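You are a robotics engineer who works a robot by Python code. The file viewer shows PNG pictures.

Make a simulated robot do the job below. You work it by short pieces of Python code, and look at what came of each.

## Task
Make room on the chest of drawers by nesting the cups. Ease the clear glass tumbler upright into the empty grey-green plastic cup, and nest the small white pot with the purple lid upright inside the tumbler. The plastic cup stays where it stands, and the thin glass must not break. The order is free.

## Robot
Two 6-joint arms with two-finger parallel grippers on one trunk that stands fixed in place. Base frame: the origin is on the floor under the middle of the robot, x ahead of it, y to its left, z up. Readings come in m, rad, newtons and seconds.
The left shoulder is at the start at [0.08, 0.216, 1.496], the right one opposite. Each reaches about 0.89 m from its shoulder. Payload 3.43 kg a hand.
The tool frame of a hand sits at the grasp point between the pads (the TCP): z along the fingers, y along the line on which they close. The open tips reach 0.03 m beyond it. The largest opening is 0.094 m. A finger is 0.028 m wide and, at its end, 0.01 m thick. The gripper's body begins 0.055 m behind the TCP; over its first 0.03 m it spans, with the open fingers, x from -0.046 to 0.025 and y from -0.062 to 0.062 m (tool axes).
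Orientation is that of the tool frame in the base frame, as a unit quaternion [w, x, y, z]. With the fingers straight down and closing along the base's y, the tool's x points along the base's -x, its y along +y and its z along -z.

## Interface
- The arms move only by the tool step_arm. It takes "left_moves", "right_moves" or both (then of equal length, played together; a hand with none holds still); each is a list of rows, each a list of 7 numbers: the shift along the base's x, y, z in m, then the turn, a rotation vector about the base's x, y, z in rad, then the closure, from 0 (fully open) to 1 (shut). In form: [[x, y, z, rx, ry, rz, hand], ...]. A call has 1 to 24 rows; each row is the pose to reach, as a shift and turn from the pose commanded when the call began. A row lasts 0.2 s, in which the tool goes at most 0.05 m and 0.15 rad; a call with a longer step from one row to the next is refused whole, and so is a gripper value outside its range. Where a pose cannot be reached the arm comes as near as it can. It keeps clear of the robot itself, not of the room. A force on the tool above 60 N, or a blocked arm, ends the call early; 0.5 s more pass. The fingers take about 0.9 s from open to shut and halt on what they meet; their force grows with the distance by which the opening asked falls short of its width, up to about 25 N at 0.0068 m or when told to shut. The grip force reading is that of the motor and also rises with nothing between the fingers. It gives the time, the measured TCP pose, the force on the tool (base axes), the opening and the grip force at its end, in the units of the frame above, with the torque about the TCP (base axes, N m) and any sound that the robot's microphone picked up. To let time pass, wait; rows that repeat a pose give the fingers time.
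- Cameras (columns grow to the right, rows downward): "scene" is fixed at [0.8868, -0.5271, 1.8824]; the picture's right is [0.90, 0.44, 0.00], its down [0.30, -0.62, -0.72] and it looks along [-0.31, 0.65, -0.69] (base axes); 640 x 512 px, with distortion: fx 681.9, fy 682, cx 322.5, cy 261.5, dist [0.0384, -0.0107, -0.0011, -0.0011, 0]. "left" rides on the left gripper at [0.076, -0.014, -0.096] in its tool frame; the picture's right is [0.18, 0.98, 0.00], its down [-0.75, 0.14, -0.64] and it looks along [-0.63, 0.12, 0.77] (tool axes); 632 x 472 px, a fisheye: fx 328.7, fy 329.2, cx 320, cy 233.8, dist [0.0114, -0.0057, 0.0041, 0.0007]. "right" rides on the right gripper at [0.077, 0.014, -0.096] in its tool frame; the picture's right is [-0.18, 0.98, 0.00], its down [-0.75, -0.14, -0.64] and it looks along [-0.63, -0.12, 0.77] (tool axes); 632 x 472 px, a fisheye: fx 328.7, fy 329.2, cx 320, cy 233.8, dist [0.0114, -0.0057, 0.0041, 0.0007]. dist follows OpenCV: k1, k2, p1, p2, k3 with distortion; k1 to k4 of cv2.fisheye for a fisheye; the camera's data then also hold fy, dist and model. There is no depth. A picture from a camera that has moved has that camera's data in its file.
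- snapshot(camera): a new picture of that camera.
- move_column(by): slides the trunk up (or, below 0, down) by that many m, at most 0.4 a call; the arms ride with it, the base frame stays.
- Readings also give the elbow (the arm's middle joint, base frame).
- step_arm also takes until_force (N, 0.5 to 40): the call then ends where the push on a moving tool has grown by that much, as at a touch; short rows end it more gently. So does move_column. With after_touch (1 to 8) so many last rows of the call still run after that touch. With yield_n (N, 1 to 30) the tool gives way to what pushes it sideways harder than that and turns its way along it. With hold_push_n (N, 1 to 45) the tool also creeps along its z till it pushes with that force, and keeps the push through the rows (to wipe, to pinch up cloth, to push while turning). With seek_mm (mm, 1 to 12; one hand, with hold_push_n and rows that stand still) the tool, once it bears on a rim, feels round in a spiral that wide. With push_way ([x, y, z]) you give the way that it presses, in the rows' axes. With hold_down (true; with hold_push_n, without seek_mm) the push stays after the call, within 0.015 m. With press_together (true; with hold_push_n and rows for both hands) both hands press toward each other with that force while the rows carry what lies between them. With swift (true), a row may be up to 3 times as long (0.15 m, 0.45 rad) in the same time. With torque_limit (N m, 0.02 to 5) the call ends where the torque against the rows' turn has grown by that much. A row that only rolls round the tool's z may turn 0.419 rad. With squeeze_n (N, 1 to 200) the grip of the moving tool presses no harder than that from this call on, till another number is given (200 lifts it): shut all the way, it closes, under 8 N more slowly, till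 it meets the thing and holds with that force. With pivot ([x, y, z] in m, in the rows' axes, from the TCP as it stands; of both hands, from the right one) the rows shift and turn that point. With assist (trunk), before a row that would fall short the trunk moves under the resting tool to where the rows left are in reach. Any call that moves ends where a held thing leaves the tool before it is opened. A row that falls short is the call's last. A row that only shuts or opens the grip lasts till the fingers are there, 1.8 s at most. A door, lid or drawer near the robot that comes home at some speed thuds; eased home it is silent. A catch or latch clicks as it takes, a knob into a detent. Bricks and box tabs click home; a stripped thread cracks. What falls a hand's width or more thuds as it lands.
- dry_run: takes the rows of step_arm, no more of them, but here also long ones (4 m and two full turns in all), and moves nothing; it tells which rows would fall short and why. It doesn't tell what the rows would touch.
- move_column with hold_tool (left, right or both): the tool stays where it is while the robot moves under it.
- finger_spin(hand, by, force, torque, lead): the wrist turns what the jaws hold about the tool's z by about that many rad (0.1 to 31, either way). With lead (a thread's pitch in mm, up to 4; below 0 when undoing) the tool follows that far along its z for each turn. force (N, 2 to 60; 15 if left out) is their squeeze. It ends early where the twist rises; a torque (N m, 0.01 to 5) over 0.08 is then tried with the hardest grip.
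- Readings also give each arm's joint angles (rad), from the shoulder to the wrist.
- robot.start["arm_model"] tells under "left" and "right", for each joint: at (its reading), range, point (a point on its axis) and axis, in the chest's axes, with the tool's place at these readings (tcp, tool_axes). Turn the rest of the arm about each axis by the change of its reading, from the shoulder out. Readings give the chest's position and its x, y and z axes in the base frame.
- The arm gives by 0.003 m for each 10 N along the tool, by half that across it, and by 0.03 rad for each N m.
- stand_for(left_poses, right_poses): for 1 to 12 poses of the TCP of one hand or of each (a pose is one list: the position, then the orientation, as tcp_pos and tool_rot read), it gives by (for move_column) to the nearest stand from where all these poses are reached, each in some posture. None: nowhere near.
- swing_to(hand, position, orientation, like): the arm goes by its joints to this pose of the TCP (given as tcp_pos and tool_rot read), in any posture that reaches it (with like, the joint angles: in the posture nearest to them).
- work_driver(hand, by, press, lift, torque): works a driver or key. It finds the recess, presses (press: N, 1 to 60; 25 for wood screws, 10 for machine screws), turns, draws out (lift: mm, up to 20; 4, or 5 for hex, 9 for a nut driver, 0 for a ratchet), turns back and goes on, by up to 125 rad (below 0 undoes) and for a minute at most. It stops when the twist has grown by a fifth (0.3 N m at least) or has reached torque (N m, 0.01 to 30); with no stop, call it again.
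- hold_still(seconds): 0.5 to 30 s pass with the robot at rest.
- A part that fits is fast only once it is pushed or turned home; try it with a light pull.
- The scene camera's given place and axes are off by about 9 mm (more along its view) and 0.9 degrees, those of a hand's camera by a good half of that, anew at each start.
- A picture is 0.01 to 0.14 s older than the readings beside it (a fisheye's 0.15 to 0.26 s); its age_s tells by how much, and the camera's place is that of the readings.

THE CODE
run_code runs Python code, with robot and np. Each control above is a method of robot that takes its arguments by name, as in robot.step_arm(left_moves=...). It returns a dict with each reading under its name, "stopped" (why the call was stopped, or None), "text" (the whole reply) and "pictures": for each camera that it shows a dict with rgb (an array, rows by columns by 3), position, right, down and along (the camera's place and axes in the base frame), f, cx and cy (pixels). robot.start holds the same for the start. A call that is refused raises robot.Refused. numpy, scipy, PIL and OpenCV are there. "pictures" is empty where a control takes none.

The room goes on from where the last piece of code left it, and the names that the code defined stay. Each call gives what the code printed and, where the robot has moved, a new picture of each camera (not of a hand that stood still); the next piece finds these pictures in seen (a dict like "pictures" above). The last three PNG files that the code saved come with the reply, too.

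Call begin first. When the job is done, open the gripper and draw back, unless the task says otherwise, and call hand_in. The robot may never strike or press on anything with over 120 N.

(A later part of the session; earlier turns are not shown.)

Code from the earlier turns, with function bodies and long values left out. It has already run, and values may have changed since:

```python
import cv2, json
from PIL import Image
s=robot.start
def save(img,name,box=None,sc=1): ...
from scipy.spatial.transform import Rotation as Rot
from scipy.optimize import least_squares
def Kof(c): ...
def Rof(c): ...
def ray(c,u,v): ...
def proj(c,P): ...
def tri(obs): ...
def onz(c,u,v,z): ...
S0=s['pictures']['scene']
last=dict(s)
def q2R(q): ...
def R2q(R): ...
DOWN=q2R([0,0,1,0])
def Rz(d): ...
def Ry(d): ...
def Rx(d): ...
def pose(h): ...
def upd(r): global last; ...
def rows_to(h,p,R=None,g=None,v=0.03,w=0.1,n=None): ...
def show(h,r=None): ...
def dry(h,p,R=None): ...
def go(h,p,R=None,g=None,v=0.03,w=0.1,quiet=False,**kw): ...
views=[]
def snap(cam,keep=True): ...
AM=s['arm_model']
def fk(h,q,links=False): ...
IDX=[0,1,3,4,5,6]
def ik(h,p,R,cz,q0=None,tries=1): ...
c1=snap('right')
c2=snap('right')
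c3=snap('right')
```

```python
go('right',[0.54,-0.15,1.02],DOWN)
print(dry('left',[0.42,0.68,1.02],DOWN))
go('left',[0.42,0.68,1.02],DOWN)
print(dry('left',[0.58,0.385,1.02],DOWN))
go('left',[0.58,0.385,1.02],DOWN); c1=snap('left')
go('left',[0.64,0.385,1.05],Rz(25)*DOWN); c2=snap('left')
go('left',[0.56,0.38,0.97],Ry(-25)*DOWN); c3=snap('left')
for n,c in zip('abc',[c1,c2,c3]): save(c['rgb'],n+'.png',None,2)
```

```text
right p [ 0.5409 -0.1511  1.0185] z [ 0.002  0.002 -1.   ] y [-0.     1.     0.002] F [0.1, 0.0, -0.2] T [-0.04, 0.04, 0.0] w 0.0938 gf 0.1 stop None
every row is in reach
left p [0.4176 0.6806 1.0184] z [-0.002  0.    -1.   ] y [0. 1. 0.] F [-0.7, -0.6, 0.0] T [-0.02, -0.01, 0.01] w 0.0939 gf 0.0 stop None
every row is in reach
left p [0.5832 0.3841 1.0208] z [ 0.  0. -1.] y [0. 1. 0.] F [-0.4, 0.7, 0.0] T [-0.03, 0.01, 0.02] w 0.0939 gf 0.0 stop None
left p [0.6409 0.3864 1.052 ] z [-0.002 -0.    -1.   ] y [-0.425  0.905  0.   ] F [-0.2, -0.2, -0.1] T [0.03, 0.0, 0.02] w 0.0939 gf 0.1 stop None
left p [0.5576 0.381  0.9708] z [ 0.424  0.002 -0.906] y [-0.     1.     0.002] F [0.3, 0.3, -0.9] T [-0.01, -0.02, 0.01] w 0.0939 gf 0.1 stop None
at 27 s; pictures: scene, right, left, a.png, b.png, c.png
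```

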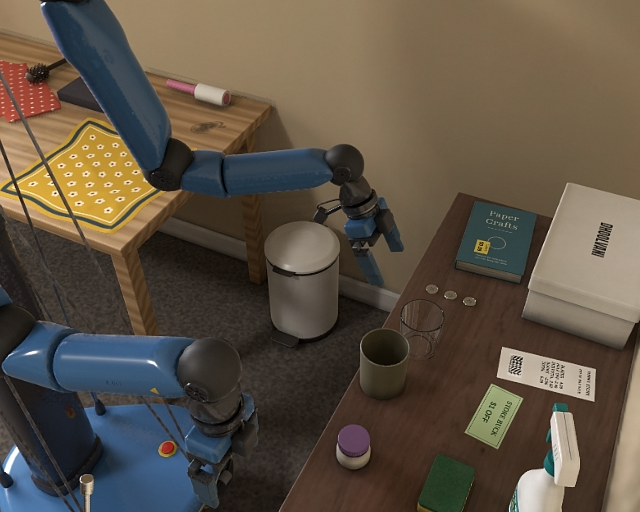

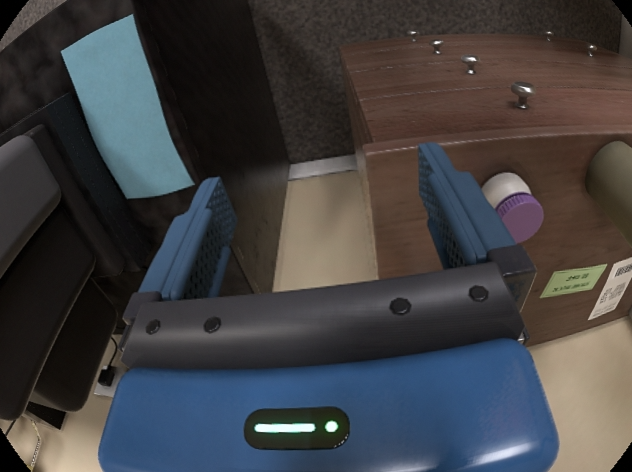

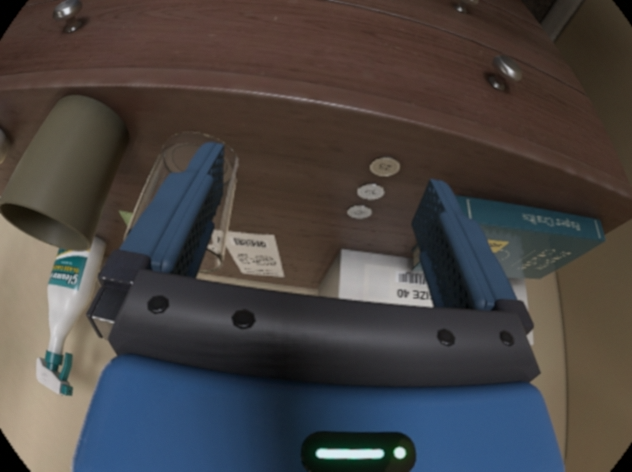

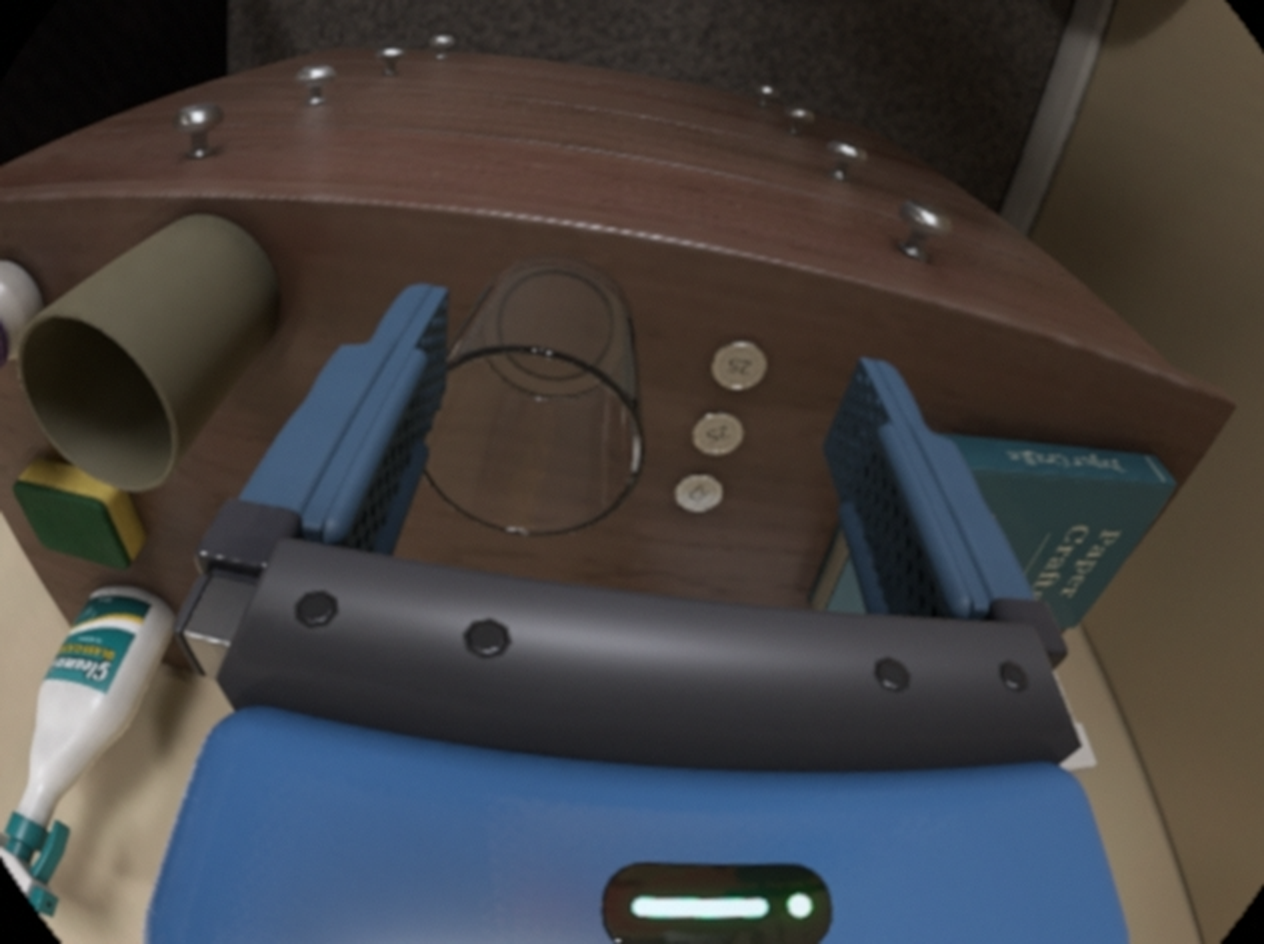

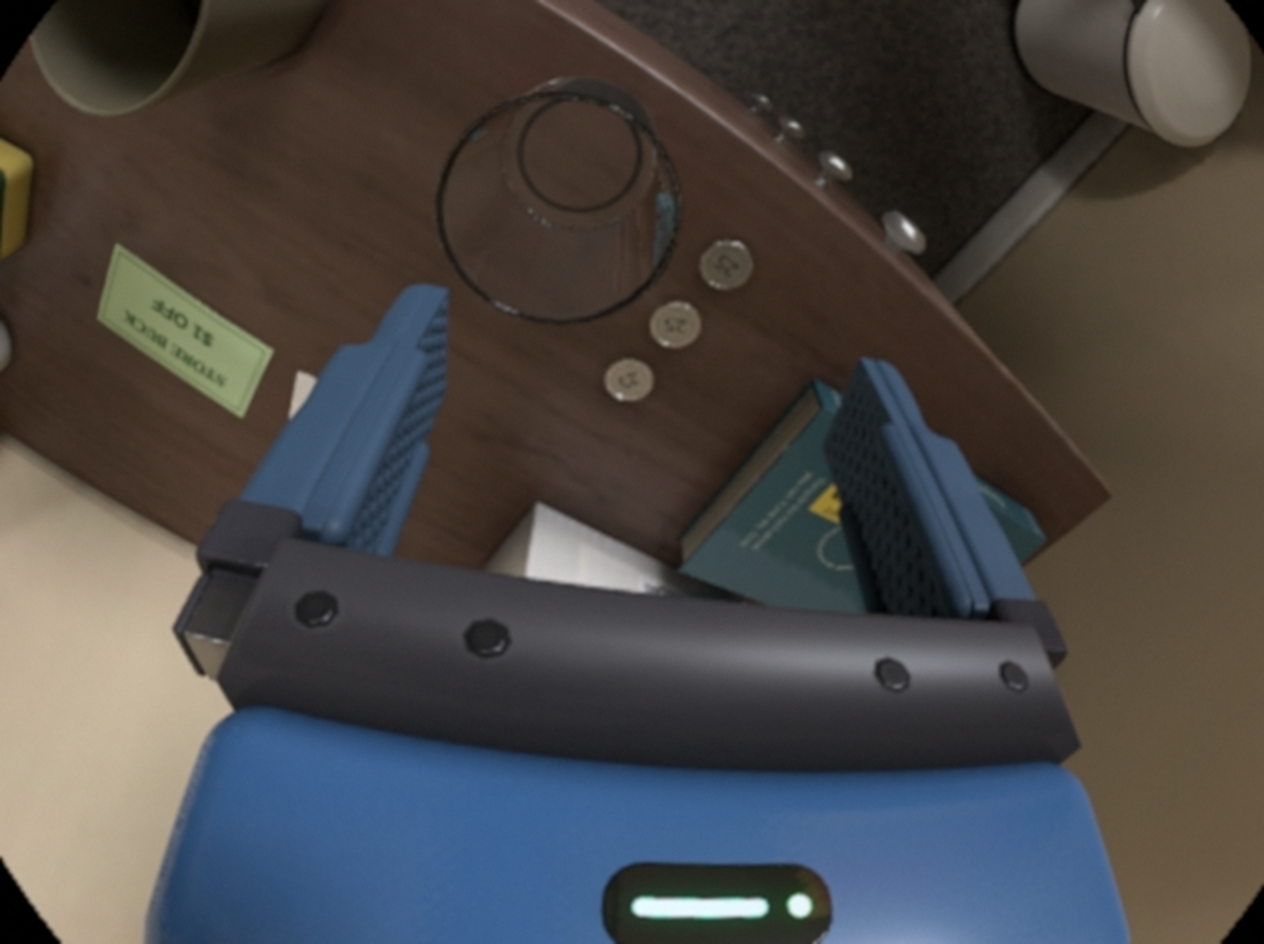

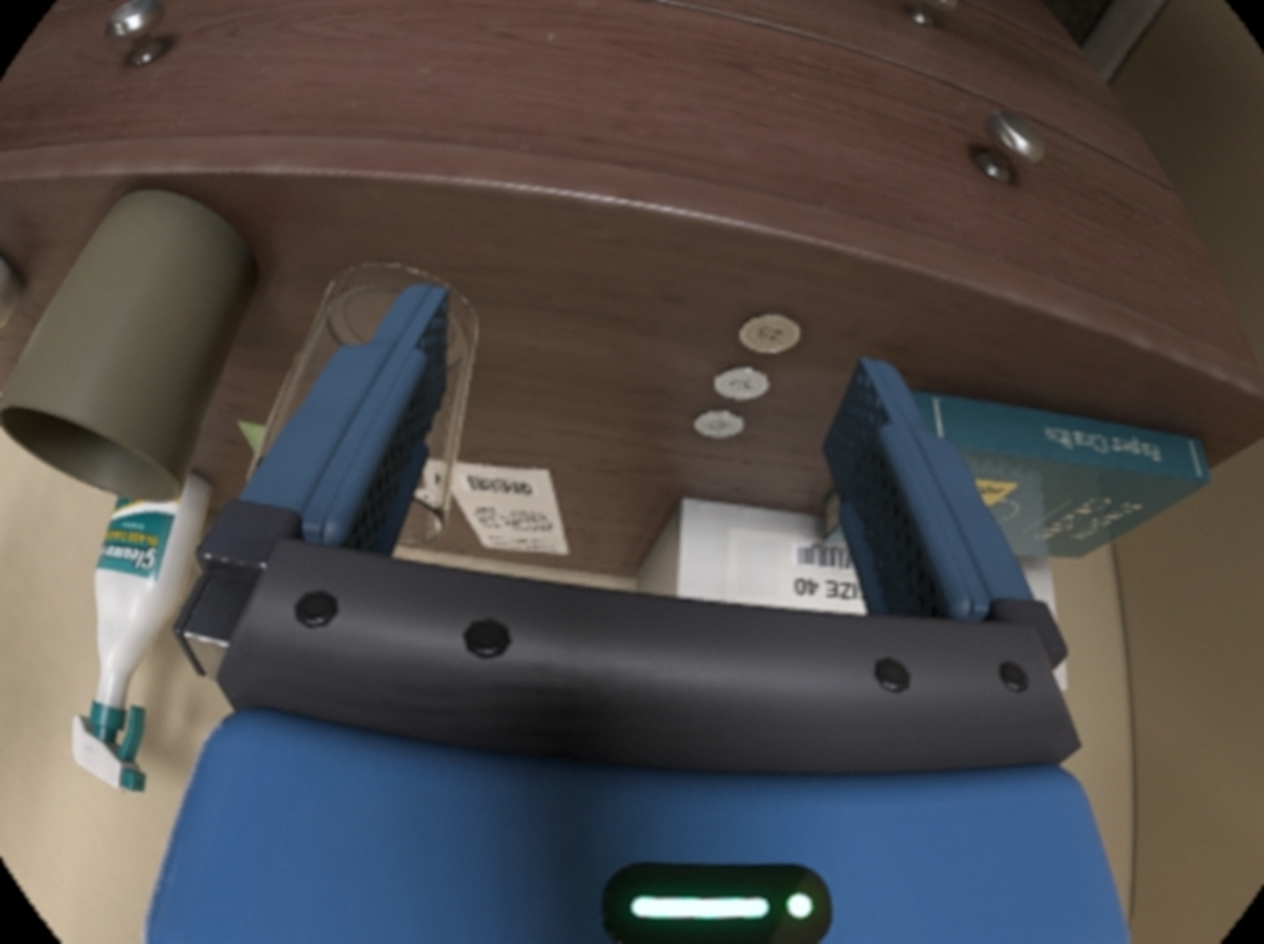

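```python
log=[]
def upd(r):
    global last
    last=dict(last); last.update({k:v for k,v in r.items()}); log.append(r.get('text'))
    for l in (r.get('text') or '').split('\n'):
        if not any(l.startswith(k) for k in ['time_s','left_','right_','trunk','chest']): print('   >>',l)
    return r
S1=dict(seen['scene'])
a=Image.fromarray(S0['rgb']).crop((340,240,490,410)).resize((750,850),Image.LANCZOS)
b=Image.fromarray(S1['rgb']).crop((340,240,490,410)).resize((750,850),Image.LANCZOS)
im=Image.new('RGB',(1500,850)); im.paste(a,(0,0)); im.paste(b,(750,0)); im.save('a.png')
V=views
print(len(V))
print('rim',tri([(V[7],530/2,440/2),(V[8],560/2,206/2),(V[2],1028/2,322/2)]))
print('inner bottom',tri([(V[7],556/2,324/2),(V[8],580/2,153/2),(V[2],957/2,248/2)]))
print('coin',tri([(V[7],739/2,365/2),(V[8],726/2,264/2),(V[9],769/2,333/2),(V[2],1083/2,246/2)]))
print(last['left_joint angles'],last['chest position'])
```

```text
10
rim (array([0.6478, 0.3566, 0.9364]), [0.0016, 0.0029, 0.002])
inner bottom (array([0.6479, 0.3571, 0.8505]), [0.0013, 0.0023, 0.0013])
coin (array([0.6507, 0.4424, 0.8565]), [0.0008, 0.0021, 0.002, 0.0035])
[0.4, 0.188, 0.0, 1.534, 0.169, -1.316, -0.407] [0.0003, 0.0012, 1.4934]
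at 27 s; pictures: a.png
```

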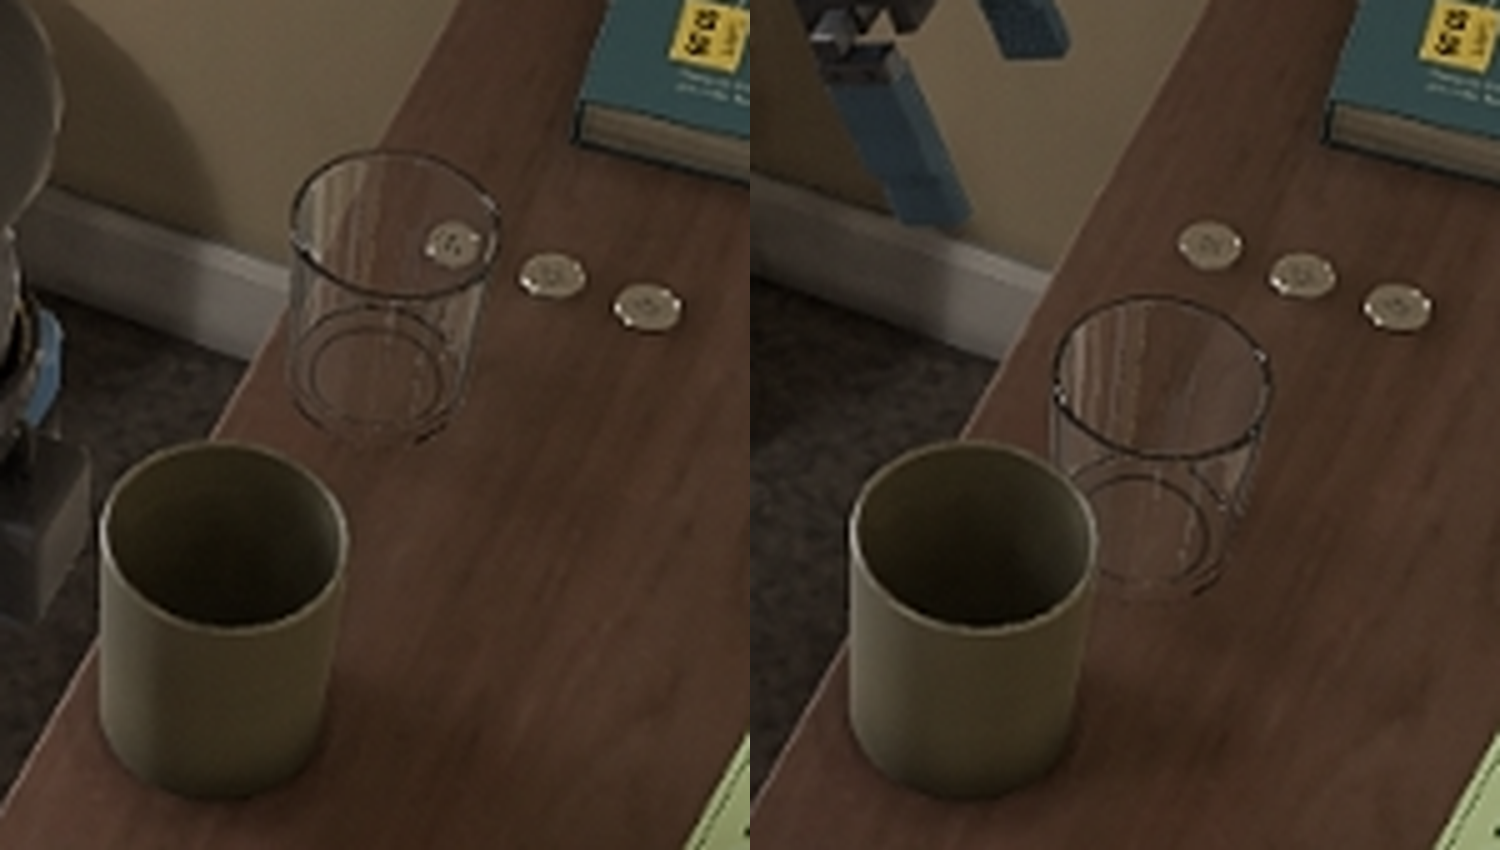

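```python
go('left',[0.55,0.37,1.03],DOWN)
go('left',[0.60,0.30,1.035],DOWN); c1=snap('left')
go('left',[0.61,0.19,1.04],DOWN); c2=snap('left')
go('left',[0.62,0.22,1.05],Rz(-45)*DOWN); c3=snap('left')
for n,c in zip('abc',[c1,c2,c3]): save(c['rgb'],n+'.png',None,2)
```

```text
>> left joints allow a turn about the tool's z of: [2.618, -3.316]
left p [0.5514 0.3679 1.0297] z [ 0.004  0.002 -1.   ] y [-0.002  1.     0.002] F [0.1, 0.2, 0.7] T [0.0, 0.02, -0.01] w 0.0939 gf 0.0 stop None
   >> left joints allow a turn about the tool's z of: [2.793, -3.142]
left p [0.5976 0.301  1.0346] z [-0.006 -0.002 -1.   ] y [-0.004  1.    -0.002] F [0.0, 0.1, 0.0] T [-0.01, 0.01, -0.01] w 0.0939 gf 0.1 stop None
   >> left joints allow a turn about the tool's z of: [2.967, -2.967]
left p [0.6102 0.1877 1.0421] z [ 0.     0.004 -1.   ] y [0.004 1.    0.004] F [0.2, 0.1, 1.1] T [-0.02, 0.02, 0.03] w 0.0939 gf 0.0 stop None
   >> left joints allow a turn about the tool's z of: [2.094, -3.665]
left p [0.6208 0.2218 1.048 ] z [-0.003 -0.007 -1.   ] y [ 0.711  0.704 -0.007] F [-0.6, -0.1, -0.3] T [0.0, -0.03, 0.02] w 0.0939 gf 0.1 stop None
at 34 s; pictures: scene, left, a.png, b.png, c.png
```

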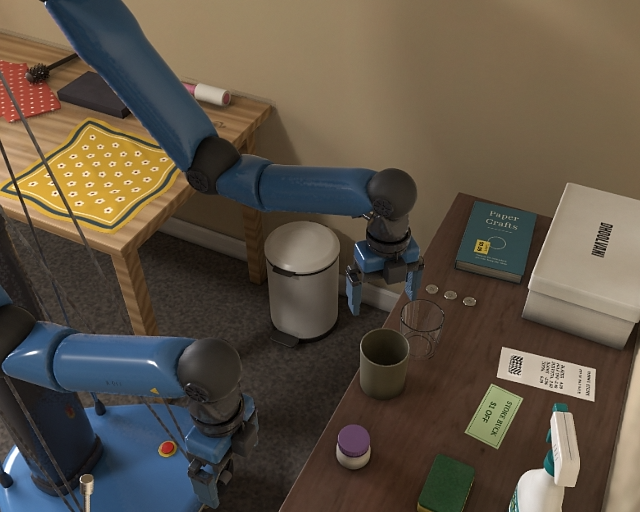

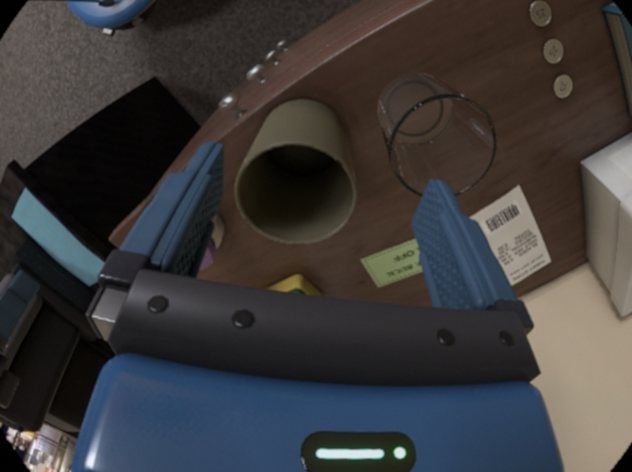

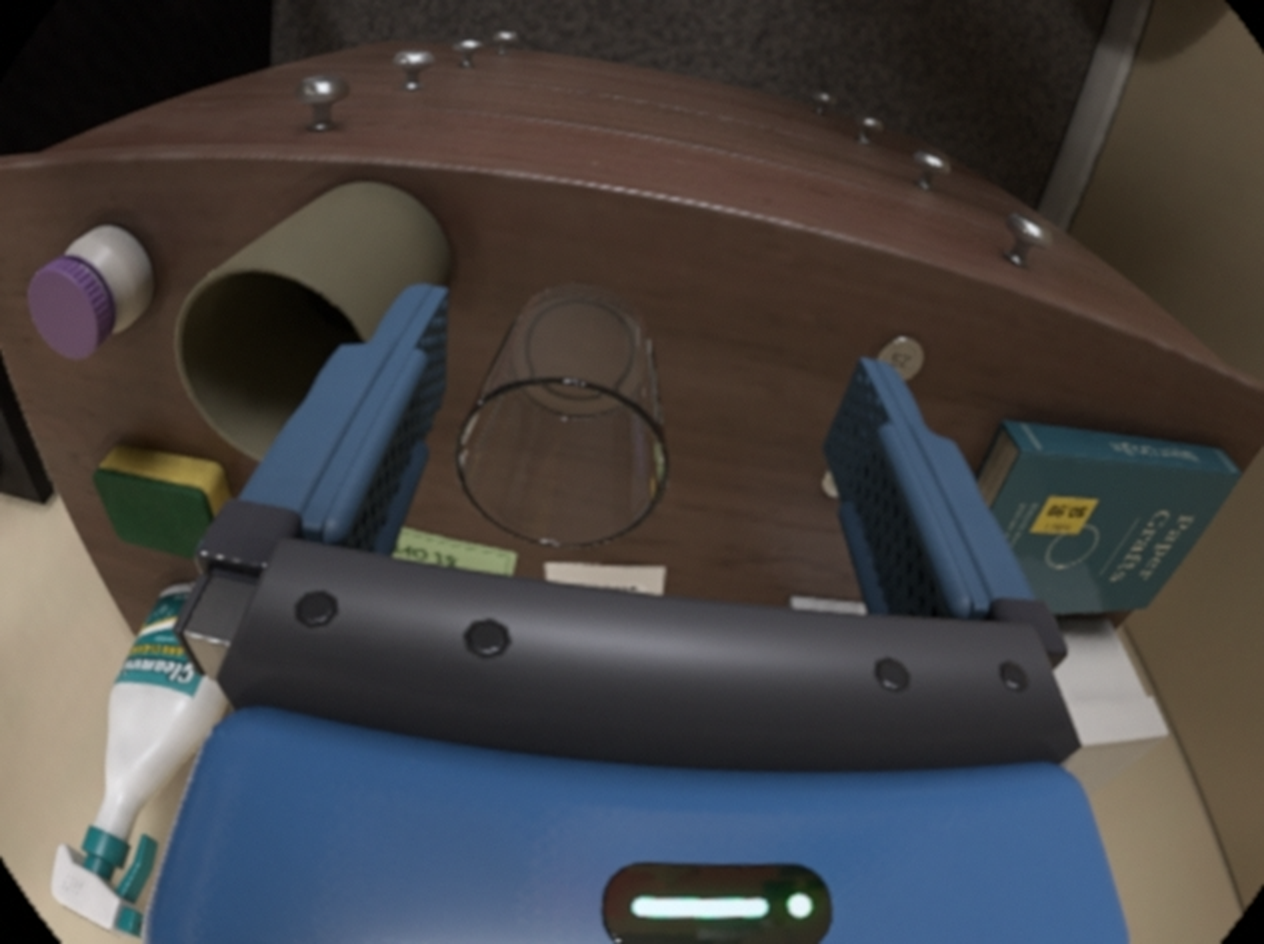

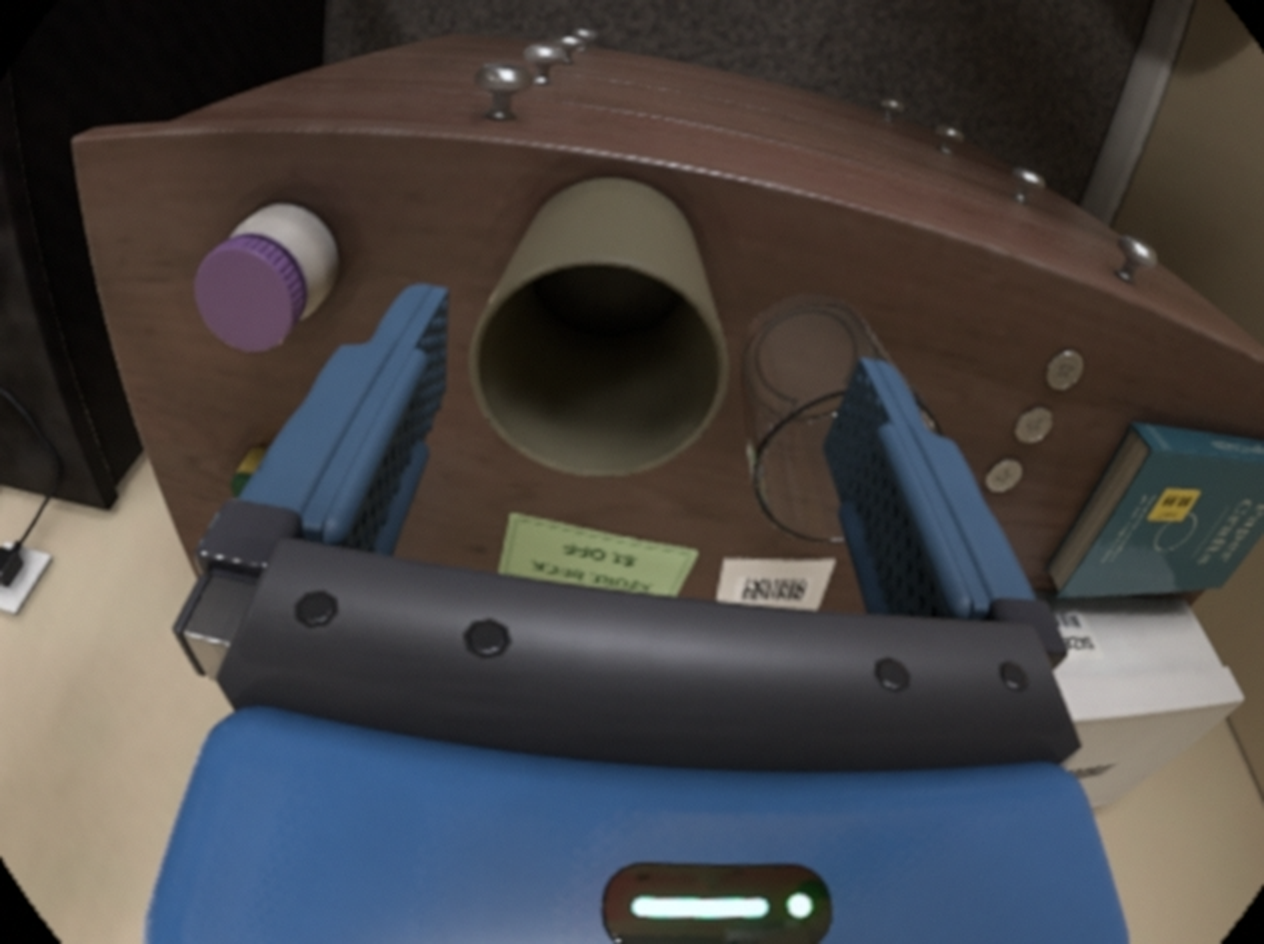

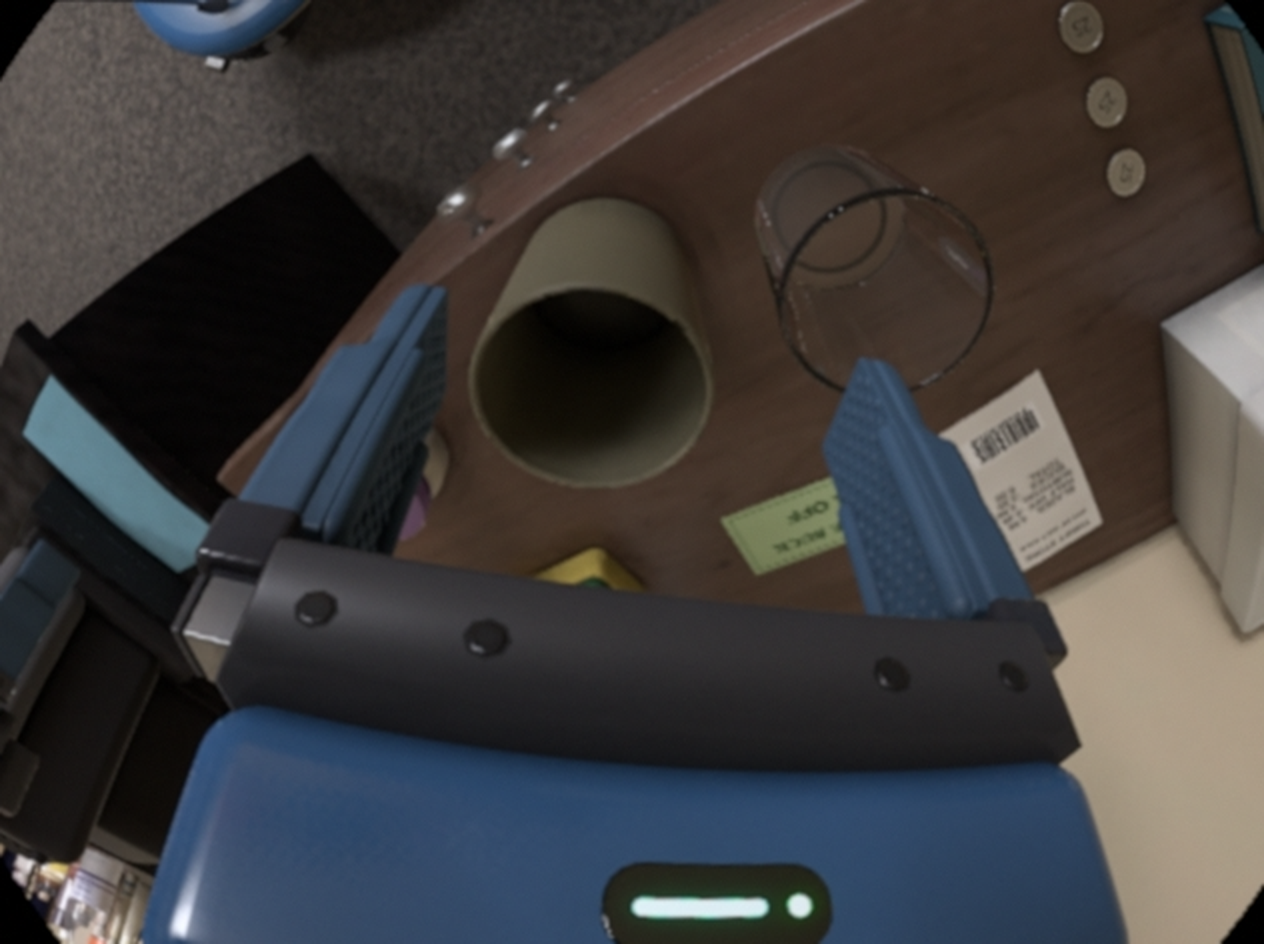

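```python
F={
'coin1':{2:(1083,246),3:(1009,351),7:(739,365),8:(726,264),9:(769,333),10:(901,358),11:(1064,369),12:(1081,27)},
'coin2':{2:(1070,311),7:(717,433),8:(675,324),9:(741,383),11:(1034,425),12:(1107,102)},
'coin3':{2:(1064,365),7:(698,493),8:(629,380),9:(719,424),11:(1003,475),12:(1126,172)},
'cA':{2:(637,518),3:(527,532),4:(624,556),5:(1094,275),8:(117,243),11:(511,513),12:(721,518)},
'cB':{2:(809,508),3:(696,548),5:(1233,169),8:(274,350),10:(517,552),11:(698,549),0:(660+825/2,699/2)},
'cC':{5:(1122,346),8:(97,317),12:(757,575)},
'cD':{5:(1252,245),8:(243,418)},
'rA':{2:(834,507),3:(720,553),8:(298,371),10:(544,563),11:(722,559)},
'rB':{1:(1129,469),3:(822,546),9:(549,470),10:(666,567),11:(835,559),12:(1038,370),0:(660+998/2,669/2)},
'lid':{0:(660+237/2,369/2),1:(657,379),3:(278,386),4:(508,350),5:(778,276),6:(758,327),10:(63,309),11:(244,300)},
'corner':{1:(376,275),2:(180,326),3:(115,263),4:(301,108),5:(490,353),6:(410,207),11:(74,141)},
'corner2':{4:(1250,567),7:(1234,405),8:(1110,495)},
'sticker':{2:(1242,343),3:(1147,465),4:(1112,624),10:(1065,515),11:(1174,505)},
}
SF={'coin1':(340+(1210-750)/5,240+245/5),'coin2':(340+552/5,240+275/5),'coin3':(340+647/5,240+306/5),'cA':(300+658/4,240+772/4),'cB':(300+767/4,240+575/4),'cC':(300+791/4,240+837/4),'rA':(300+787/4,240+549/4),'rB':(300+808/4,240+428/4),'lid':(300+215/4,240+793/4),'corner2':(459.5,192.5),'sticker':(483,247)}
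HE={'left':np.zeros(6),'right':np.zeros(6),'scene':np.zeros(6)}
def cor(c,he=None,cam=None):
    he=(HE if he is None else he)[cam or c['cam']]
    R=Rof(c); U,_,Vt=np.linalg.svd(R); R=U@Vt
    d=dict(c); d['position']=np.array(c['position'])+R@he[:3]; R=R@Rot.from_rotvec(he[3:]).as_matrix()
    d['right'],d['down'],d['along']=R.T; return d
S0=dict(S0);S0['cam']='scene';S1['cam']='scene'
names=list(F)
P0=np.array([tri([(V[i],u/2-.5,v/2-.5) for i,(u,v) in F[n].items()])[0] for n in names])
def unpack(x): return {'left':x[:6],'right':x[6:12],'scene':x[12:18]},x[18:].reshape(-1,3)
def res(x):
    he,P=unpack(x); C=[cor(c,he) for c in V[:13]]; Sc=cor(S0,he); r=[]
    for n,p in zip(names,P):
        for i,(u,v) in F[n].items(): r+=list(proj(C[i],p)[0]-[u/2-.5,v/2-.5])
        if n in SF: r+=list(proj(Sc,p)[0]-np.array(SF[n])+.5)
    r=list(np.array(r)/0.5)
    r+=list(x[:12]/np.tile([.004]*3+[.007]*3,2))+list(x[12:18]/np.array([.007]*3+[.012]*3))
    return np.array(r)
o=least_squares(res,np.r_[np.zeros(18),P0.ravel()],loss='soft_l1',x_scale=0.01)
HE,PP=unpack(o.x); print(HE); print('rms px',np.sqrt(np.mean(o.fun[:-18]**2))*.5)
for n,p in zip(names,PP): print(n,p)
print(np.sqrt(np.diag(np.linalg.inv(o.jac.T@o.jac)))[:24])
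```

```text
{'left': array([-0.0015,  0.001 , -0.0041, -0.0019, -0.0014, -0.0012]), 'right': array([ 0.0017,  0.0006, -0.01  , -0.0077, -0.002 , -0.0033]), 'scene': array([-0.0039,  0.0076, -0.0061, -0.0018, -0.0101, -0.0044])}
rms px 0.5953273500691868
coin1 [0.6497 0.4411 0.8597]
coin2 [0.6902 0.4412 0.8598]
coin3 [0.7304 0.4417 0.86  ]
cA [0.8159 0.1445 0.8567]
cB [0.8283 0.2643 0.8564]
cC [0.8752 0.1381 0.8574]
cD [0.8887 0.2583 0.8562]
rA [0.8326 0.2822 0.8572]
rB [0.8221 0.3574 0.8575]
lid [0.6618 0.0218 0.906 ]
corner [ 0.5991 -0.1178  0.8557]
corner2 [0.5985 0.7798 0.8556]
sticker [0.7115 0.5843 0.8845]
[0.0008 0.0014 0.001  0.0026 0.0022 0.0015 0.0009 0.0014 0.001  0.0024
 0.0024 0.0016 0.0061 0.0057 0.0051 0.0039 0.0045 0.0049 0.0007 0.0006
 0.0011 0.0008 0.0007 0.0011]
at 34 s; pictures: none, as the robot has not moved
```

```python
from scipy.ndimage import map_coordinates, gaussian_filter
def circ(c,r,n=72,ax=None):
    t=np.linspace(0,2*np.pi,n,endpoint=False)
    P=np.c_[r*np.cos(t),r*np.sin(t),0*t]
    if ax is not None: P=ax.apply(P)
    return P+c
def overlay(c,curves,name=None,box=None,sc=4,gain=1.0):
    cc=cor(c); im=np.clip(c['rgb'].astype(float)*gain,0,255).astype(np.uint8)
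    if box is None:
        a=np.vstack([proj(cc,k) for k in curves]); box=(int(max(0,a[:,0].min()-12)),int(max(0,a[:,1].min()-12)),int(min(im.shape[1],a[:,0].max()+12)),int(min(im.shape[0],a[:,1].max()+12)))
    im=np.array(Image.fromarray(im).crop(box).resize(((box[2]-box[0])*sc,(box[3]-box[1])*sc),Image.BICUBIC))
    cols=[(255,0,0),(0,255,0),(0,200,255),(255,255,0),(255,0,255),(255,128,0)]
    for j,k in enumerate(curves):
        for u,v in proj(cc,k):
            cv2.circle(im,(int(round((u+.5-box[0])*sc-.5)),int(round((v+.5-box[1])*sc-.5))),1,cols[j%6],-1)
    if name: Image.fromarray(im).save(name)
    return im
def tile(ims,name,cols=3):
    H=max(i.shape[0] for i in ims);W=max(i.shape[1] for i in ims);rows=(len(ims)+cols-1)//cols
    o=np.zeros((H*rows,W*min(cols,len(ims)),3),np.uint8)
    for k,i in enumerate(ims): o[k//cols*H:k//cols*H+i.shape[0],k%cols*W:k%cols*W+i.shape[1]]=i
    Image.fromarray(o).save(name)
def fitc(obs,x0):
    def f(x):
        r=[]
        for c,pts in obs:
            cc=cor(c)
            for u,v in pts:
                p=onz(cc,u,v,x[2]); r.append(np.hypot(*(p[:2]-x[:2]))-x[3])
        return np.array(r)
    o=least_squares(f,x0,loss='soft_l1',f_scale=0.0004,x_scale=.01); return o.x,np.sqrt(np.mean(o.fun**2))
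h2=lambda L:[(u/2-.5,v/2-.5) for u,v in L]
g1=fitc([(V[10],h2([(459,460),(667,465),(565,381),(560,544)])),(V[12],h2([(779,290),(991,285),(885,191),(820,378)])),(V[11],h2([(757,470),(830,540),(800,408)]))],[.67,.3,.94,.034]);print('glass new',g1)
g0=fitc([(V[7],h2([(641,440),(530,350),(530,533),(440,490)])),(V[8],h2([(438,205),(680,205),(562,93),(558,320)])),(V[2],h2([(953,340),(1103,305),(1040,246),(1015,399)]))],[.65,.36,.94,.034]);print('glass old',g0)
cup=fitc([(V[11],h2([(473,360),(728,365),(600,476)])),(V[12],h2([(471,385),(714,385),(595,487)])),(V[2],h2([(541,383),(748,385),(645,472)])),(V[1],h2([(1114,340),(1015,448)])),(V[7],h2([(20,365),(140,490)])),(V[10],h2([(176,340)]))],[.65,.18,.96,.038]);print('cup',cup)
lid=fitc([(V[1],h2([(602,378),(714,373),(660,426)])),(V[5],h2([(717,272),(841,272),(780,331)])),(V[4],h2([(451,348),(565,345),(508,399)])),(V[6],h2([(697,322),(820,320),(755,371)])),(V[11],h2([(196,292),(252,351)]))],[.66,.02,.906,.022]);print('lid',lid)
ZT=0.857
tile([overlay(V[i],[circ(g1[0][:3],g1[0][3]),circ([*g1[0][:2],ZT],0.03),circ([*g1[0][:2],ZT+.005],0.024)],gain=1.6,sc=5) for i in [10,12]],'a.png')
tile([overlay(V[i],[circ(cup[0][:3],cup[0][3]),circ([*cup[0][:2],ZT],0.036)],gain=1.6,sc=4) for i in [11,2,6,9]],'b.png',2)
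tile([overlay(V[i],[circ(lid[0][:3],lid[0][3]),circ([*lid[0][:2],ZT],0.024),circ([*lid[0][:2],ZT+.028],0.024),circ(lid[0][:3]-[0,0,.012],lid[0][3])],gain=1.2,sc=7) for i in [6,1,10,11]],'c.png',2)
```

```text
glass new (array([0.6767, 0.2844, 0.9498, 0.039 ]), np.float64(0.0005182151545663471))
glass old (array([0.6437, 0.3545, 0.9517, 0.0385]), np.float64(0.0007186205456199831))
cup (array([0.6466, 0.1809, 0.9587, 0.0424]), np.float64(0.0007081546074508647))
lid (array([0.662 , 0.0219, 0.9058, 0.0268]), np.float64(0.0011681189318620217))
at 34 s; pictures: a.png, b.png, c.png
```

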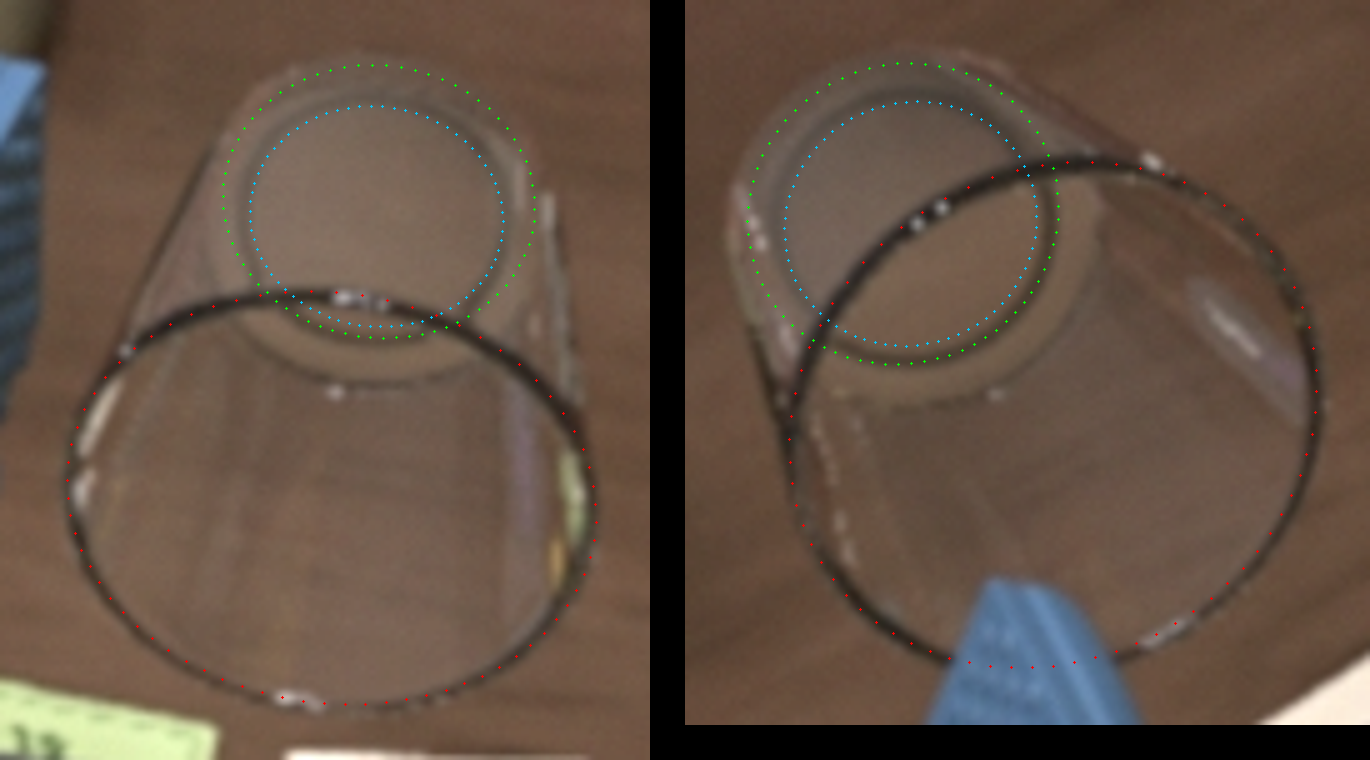

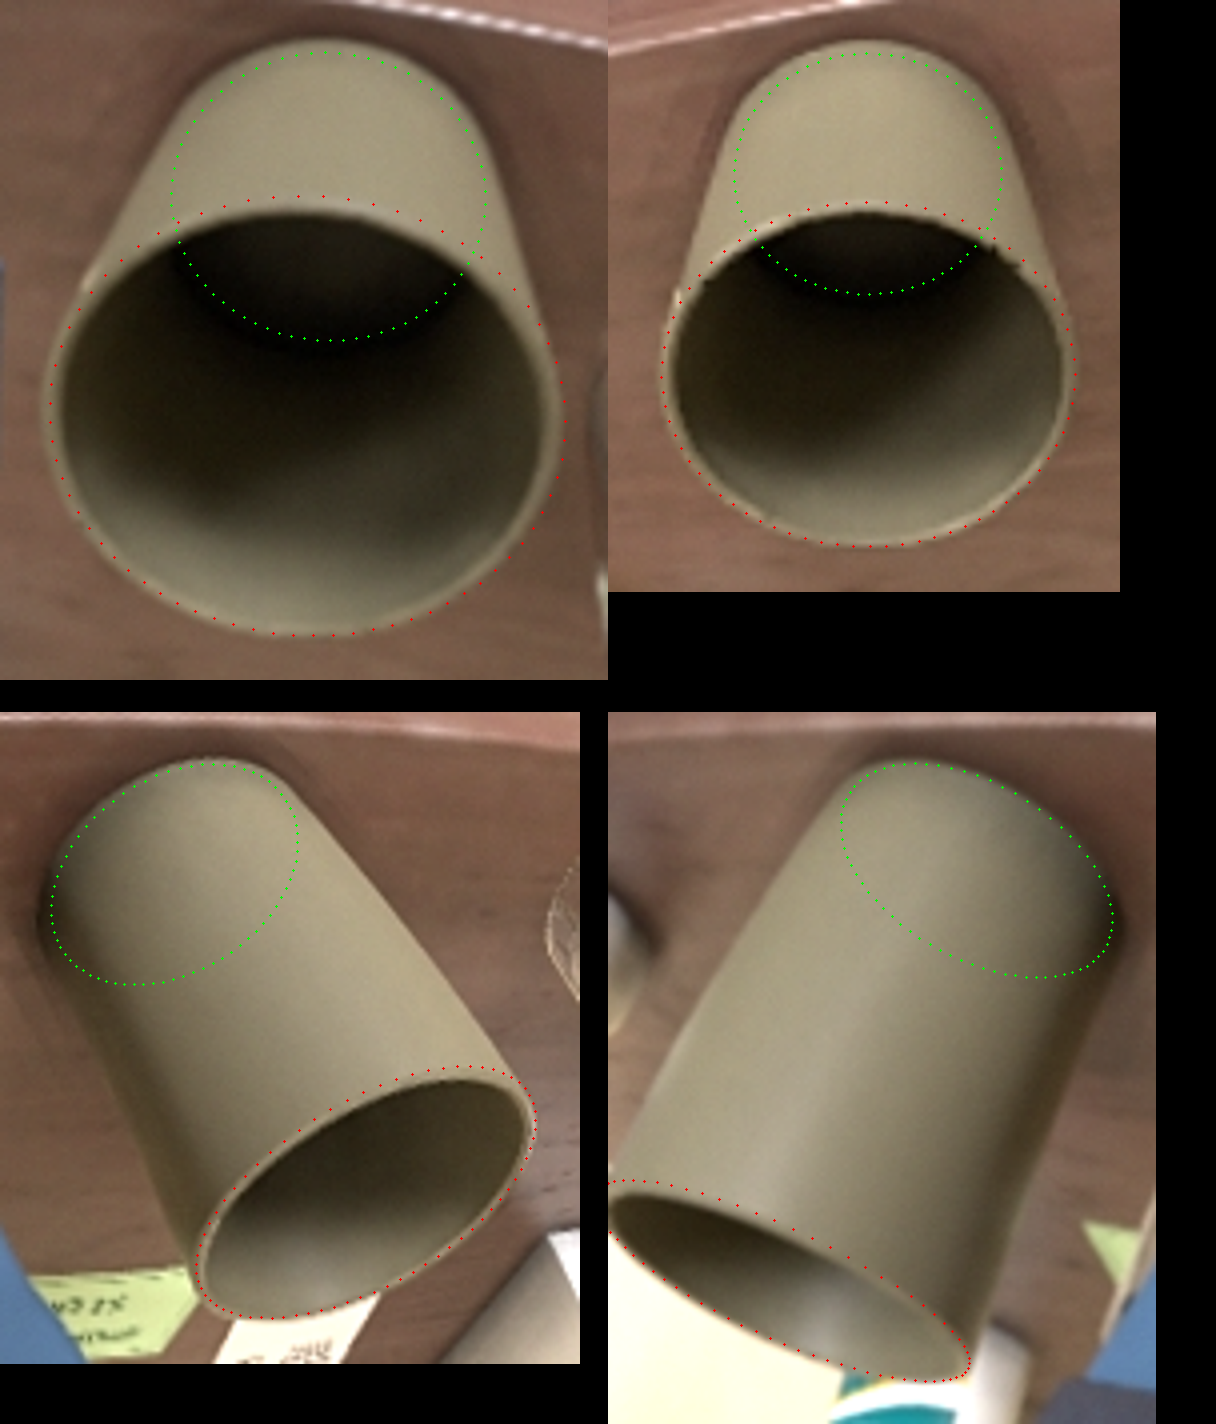

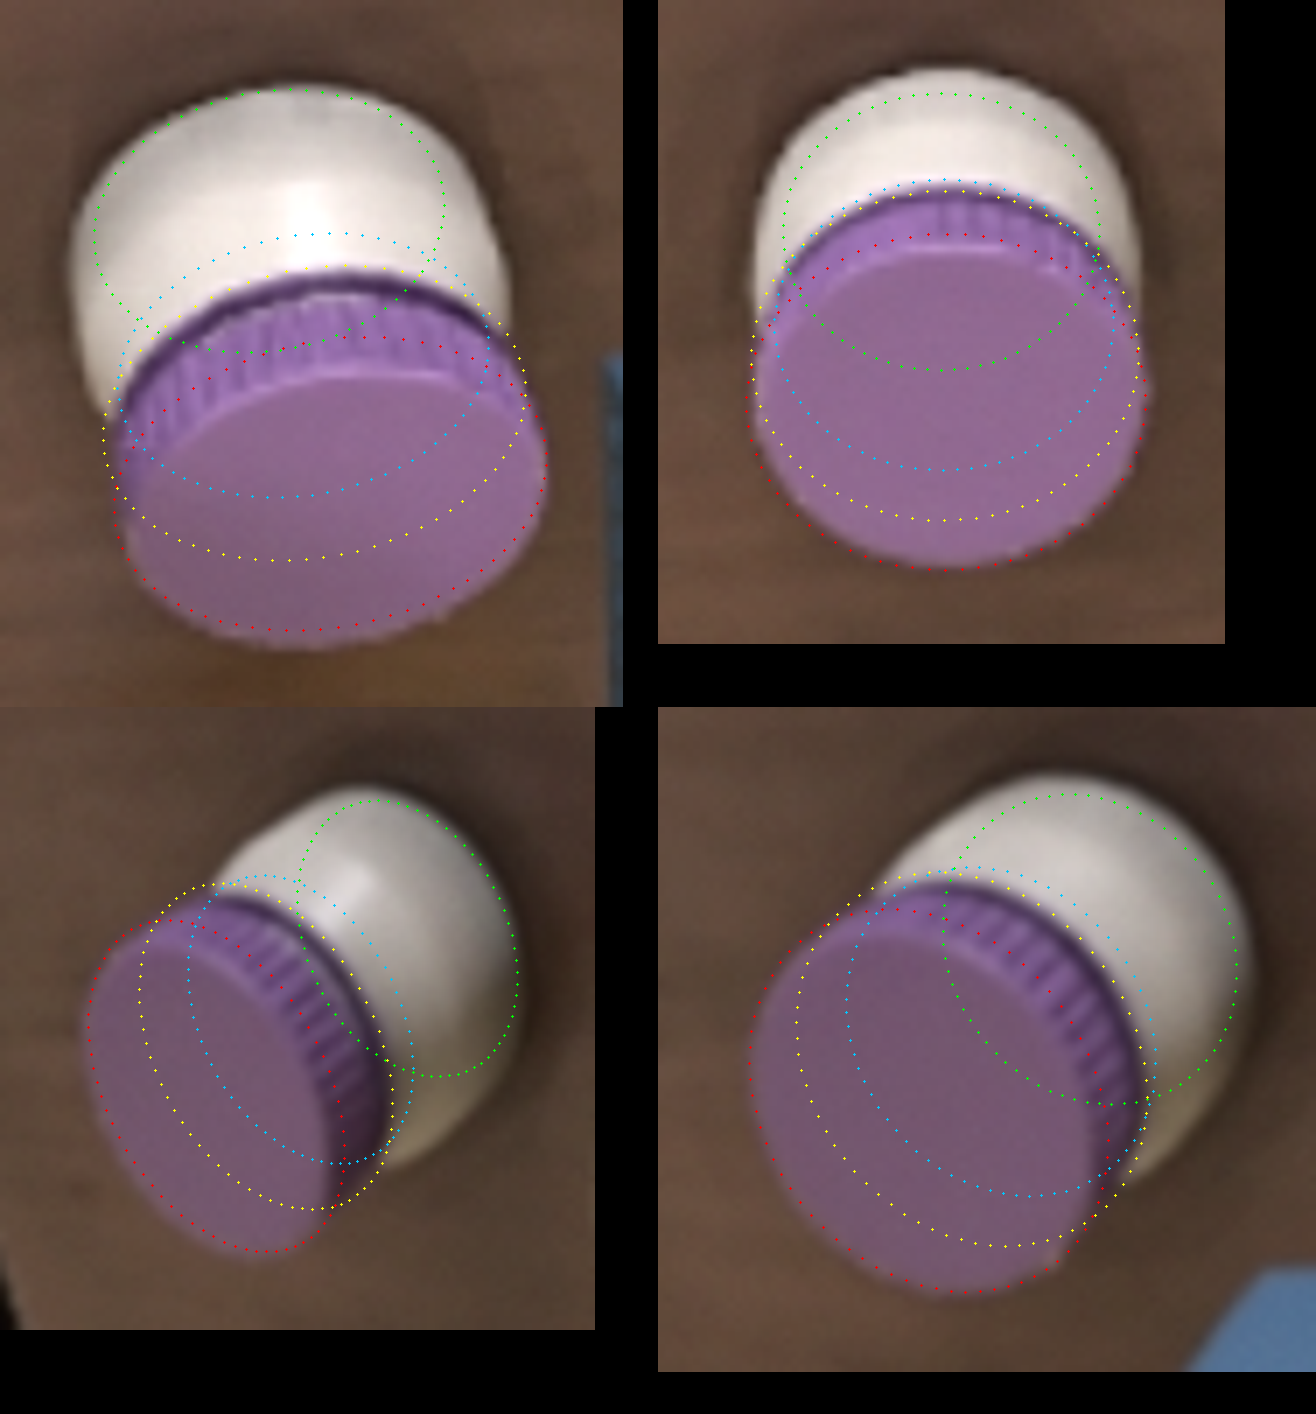

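```python
def toolcam(c):
    cc=cor(c); Ri=c['tR'].inv(); d=dict(cc); d['position']=Ri.apply(cc['position']-c['tp'])
    for k in ['right','down','along']: d[k]=Ri.apply(cc[k])
    return d
def rectify(c,origin,ax,ay,W,H,res,tool=False,gain=1.0,grid=None):
    cc=toolcam(c) if tool else cor(c)
    X,Y=np.meshgrid((np.arange(W)-W/2)*res,(np.arange(H)-H/2)*res)
    P=np.array(origin)+X.reshape(-1,1)*np.array(ax)+Y.reshape(-1,1)*np.array(ay)
    uv=proj(cc,P).astype(np.float32)
    im=cv2.remap(c['rgb'],uv[:,0].reshape(H,W),uv[:,1].reshape(H,W),cv2.INTER_CUBIC)
    im=np.clip(im.astype(float)*gain,0,255).astype(np.uint8)
    if grid:
        g=int(round(grid/res))
        for x in range(W//2%g,W,g): im[::4,x]=(255,255,0) if x!=W//2 else (255,0,0)
        for y in range(H//2%g,H,g): im[y,::4]=(255,255,0) if y!=H//2 else (255,0,0)
    return im
tile([rectify(V[i],[0.014,0,0],[0,1,0],[0,0,-1],1500,900,0.0001,tool=True,gain=1.4,grid=0.01) for i in [8,5]],'a.png',1)
print(toolcam(V[8])['position'],toolcam(V[5])['position'])
```

```text
[ 0.0785 -0.0158 -0.1004] [ 0.0822  0.0179 -0.1057]
at 34 s; pictures: a.png
```

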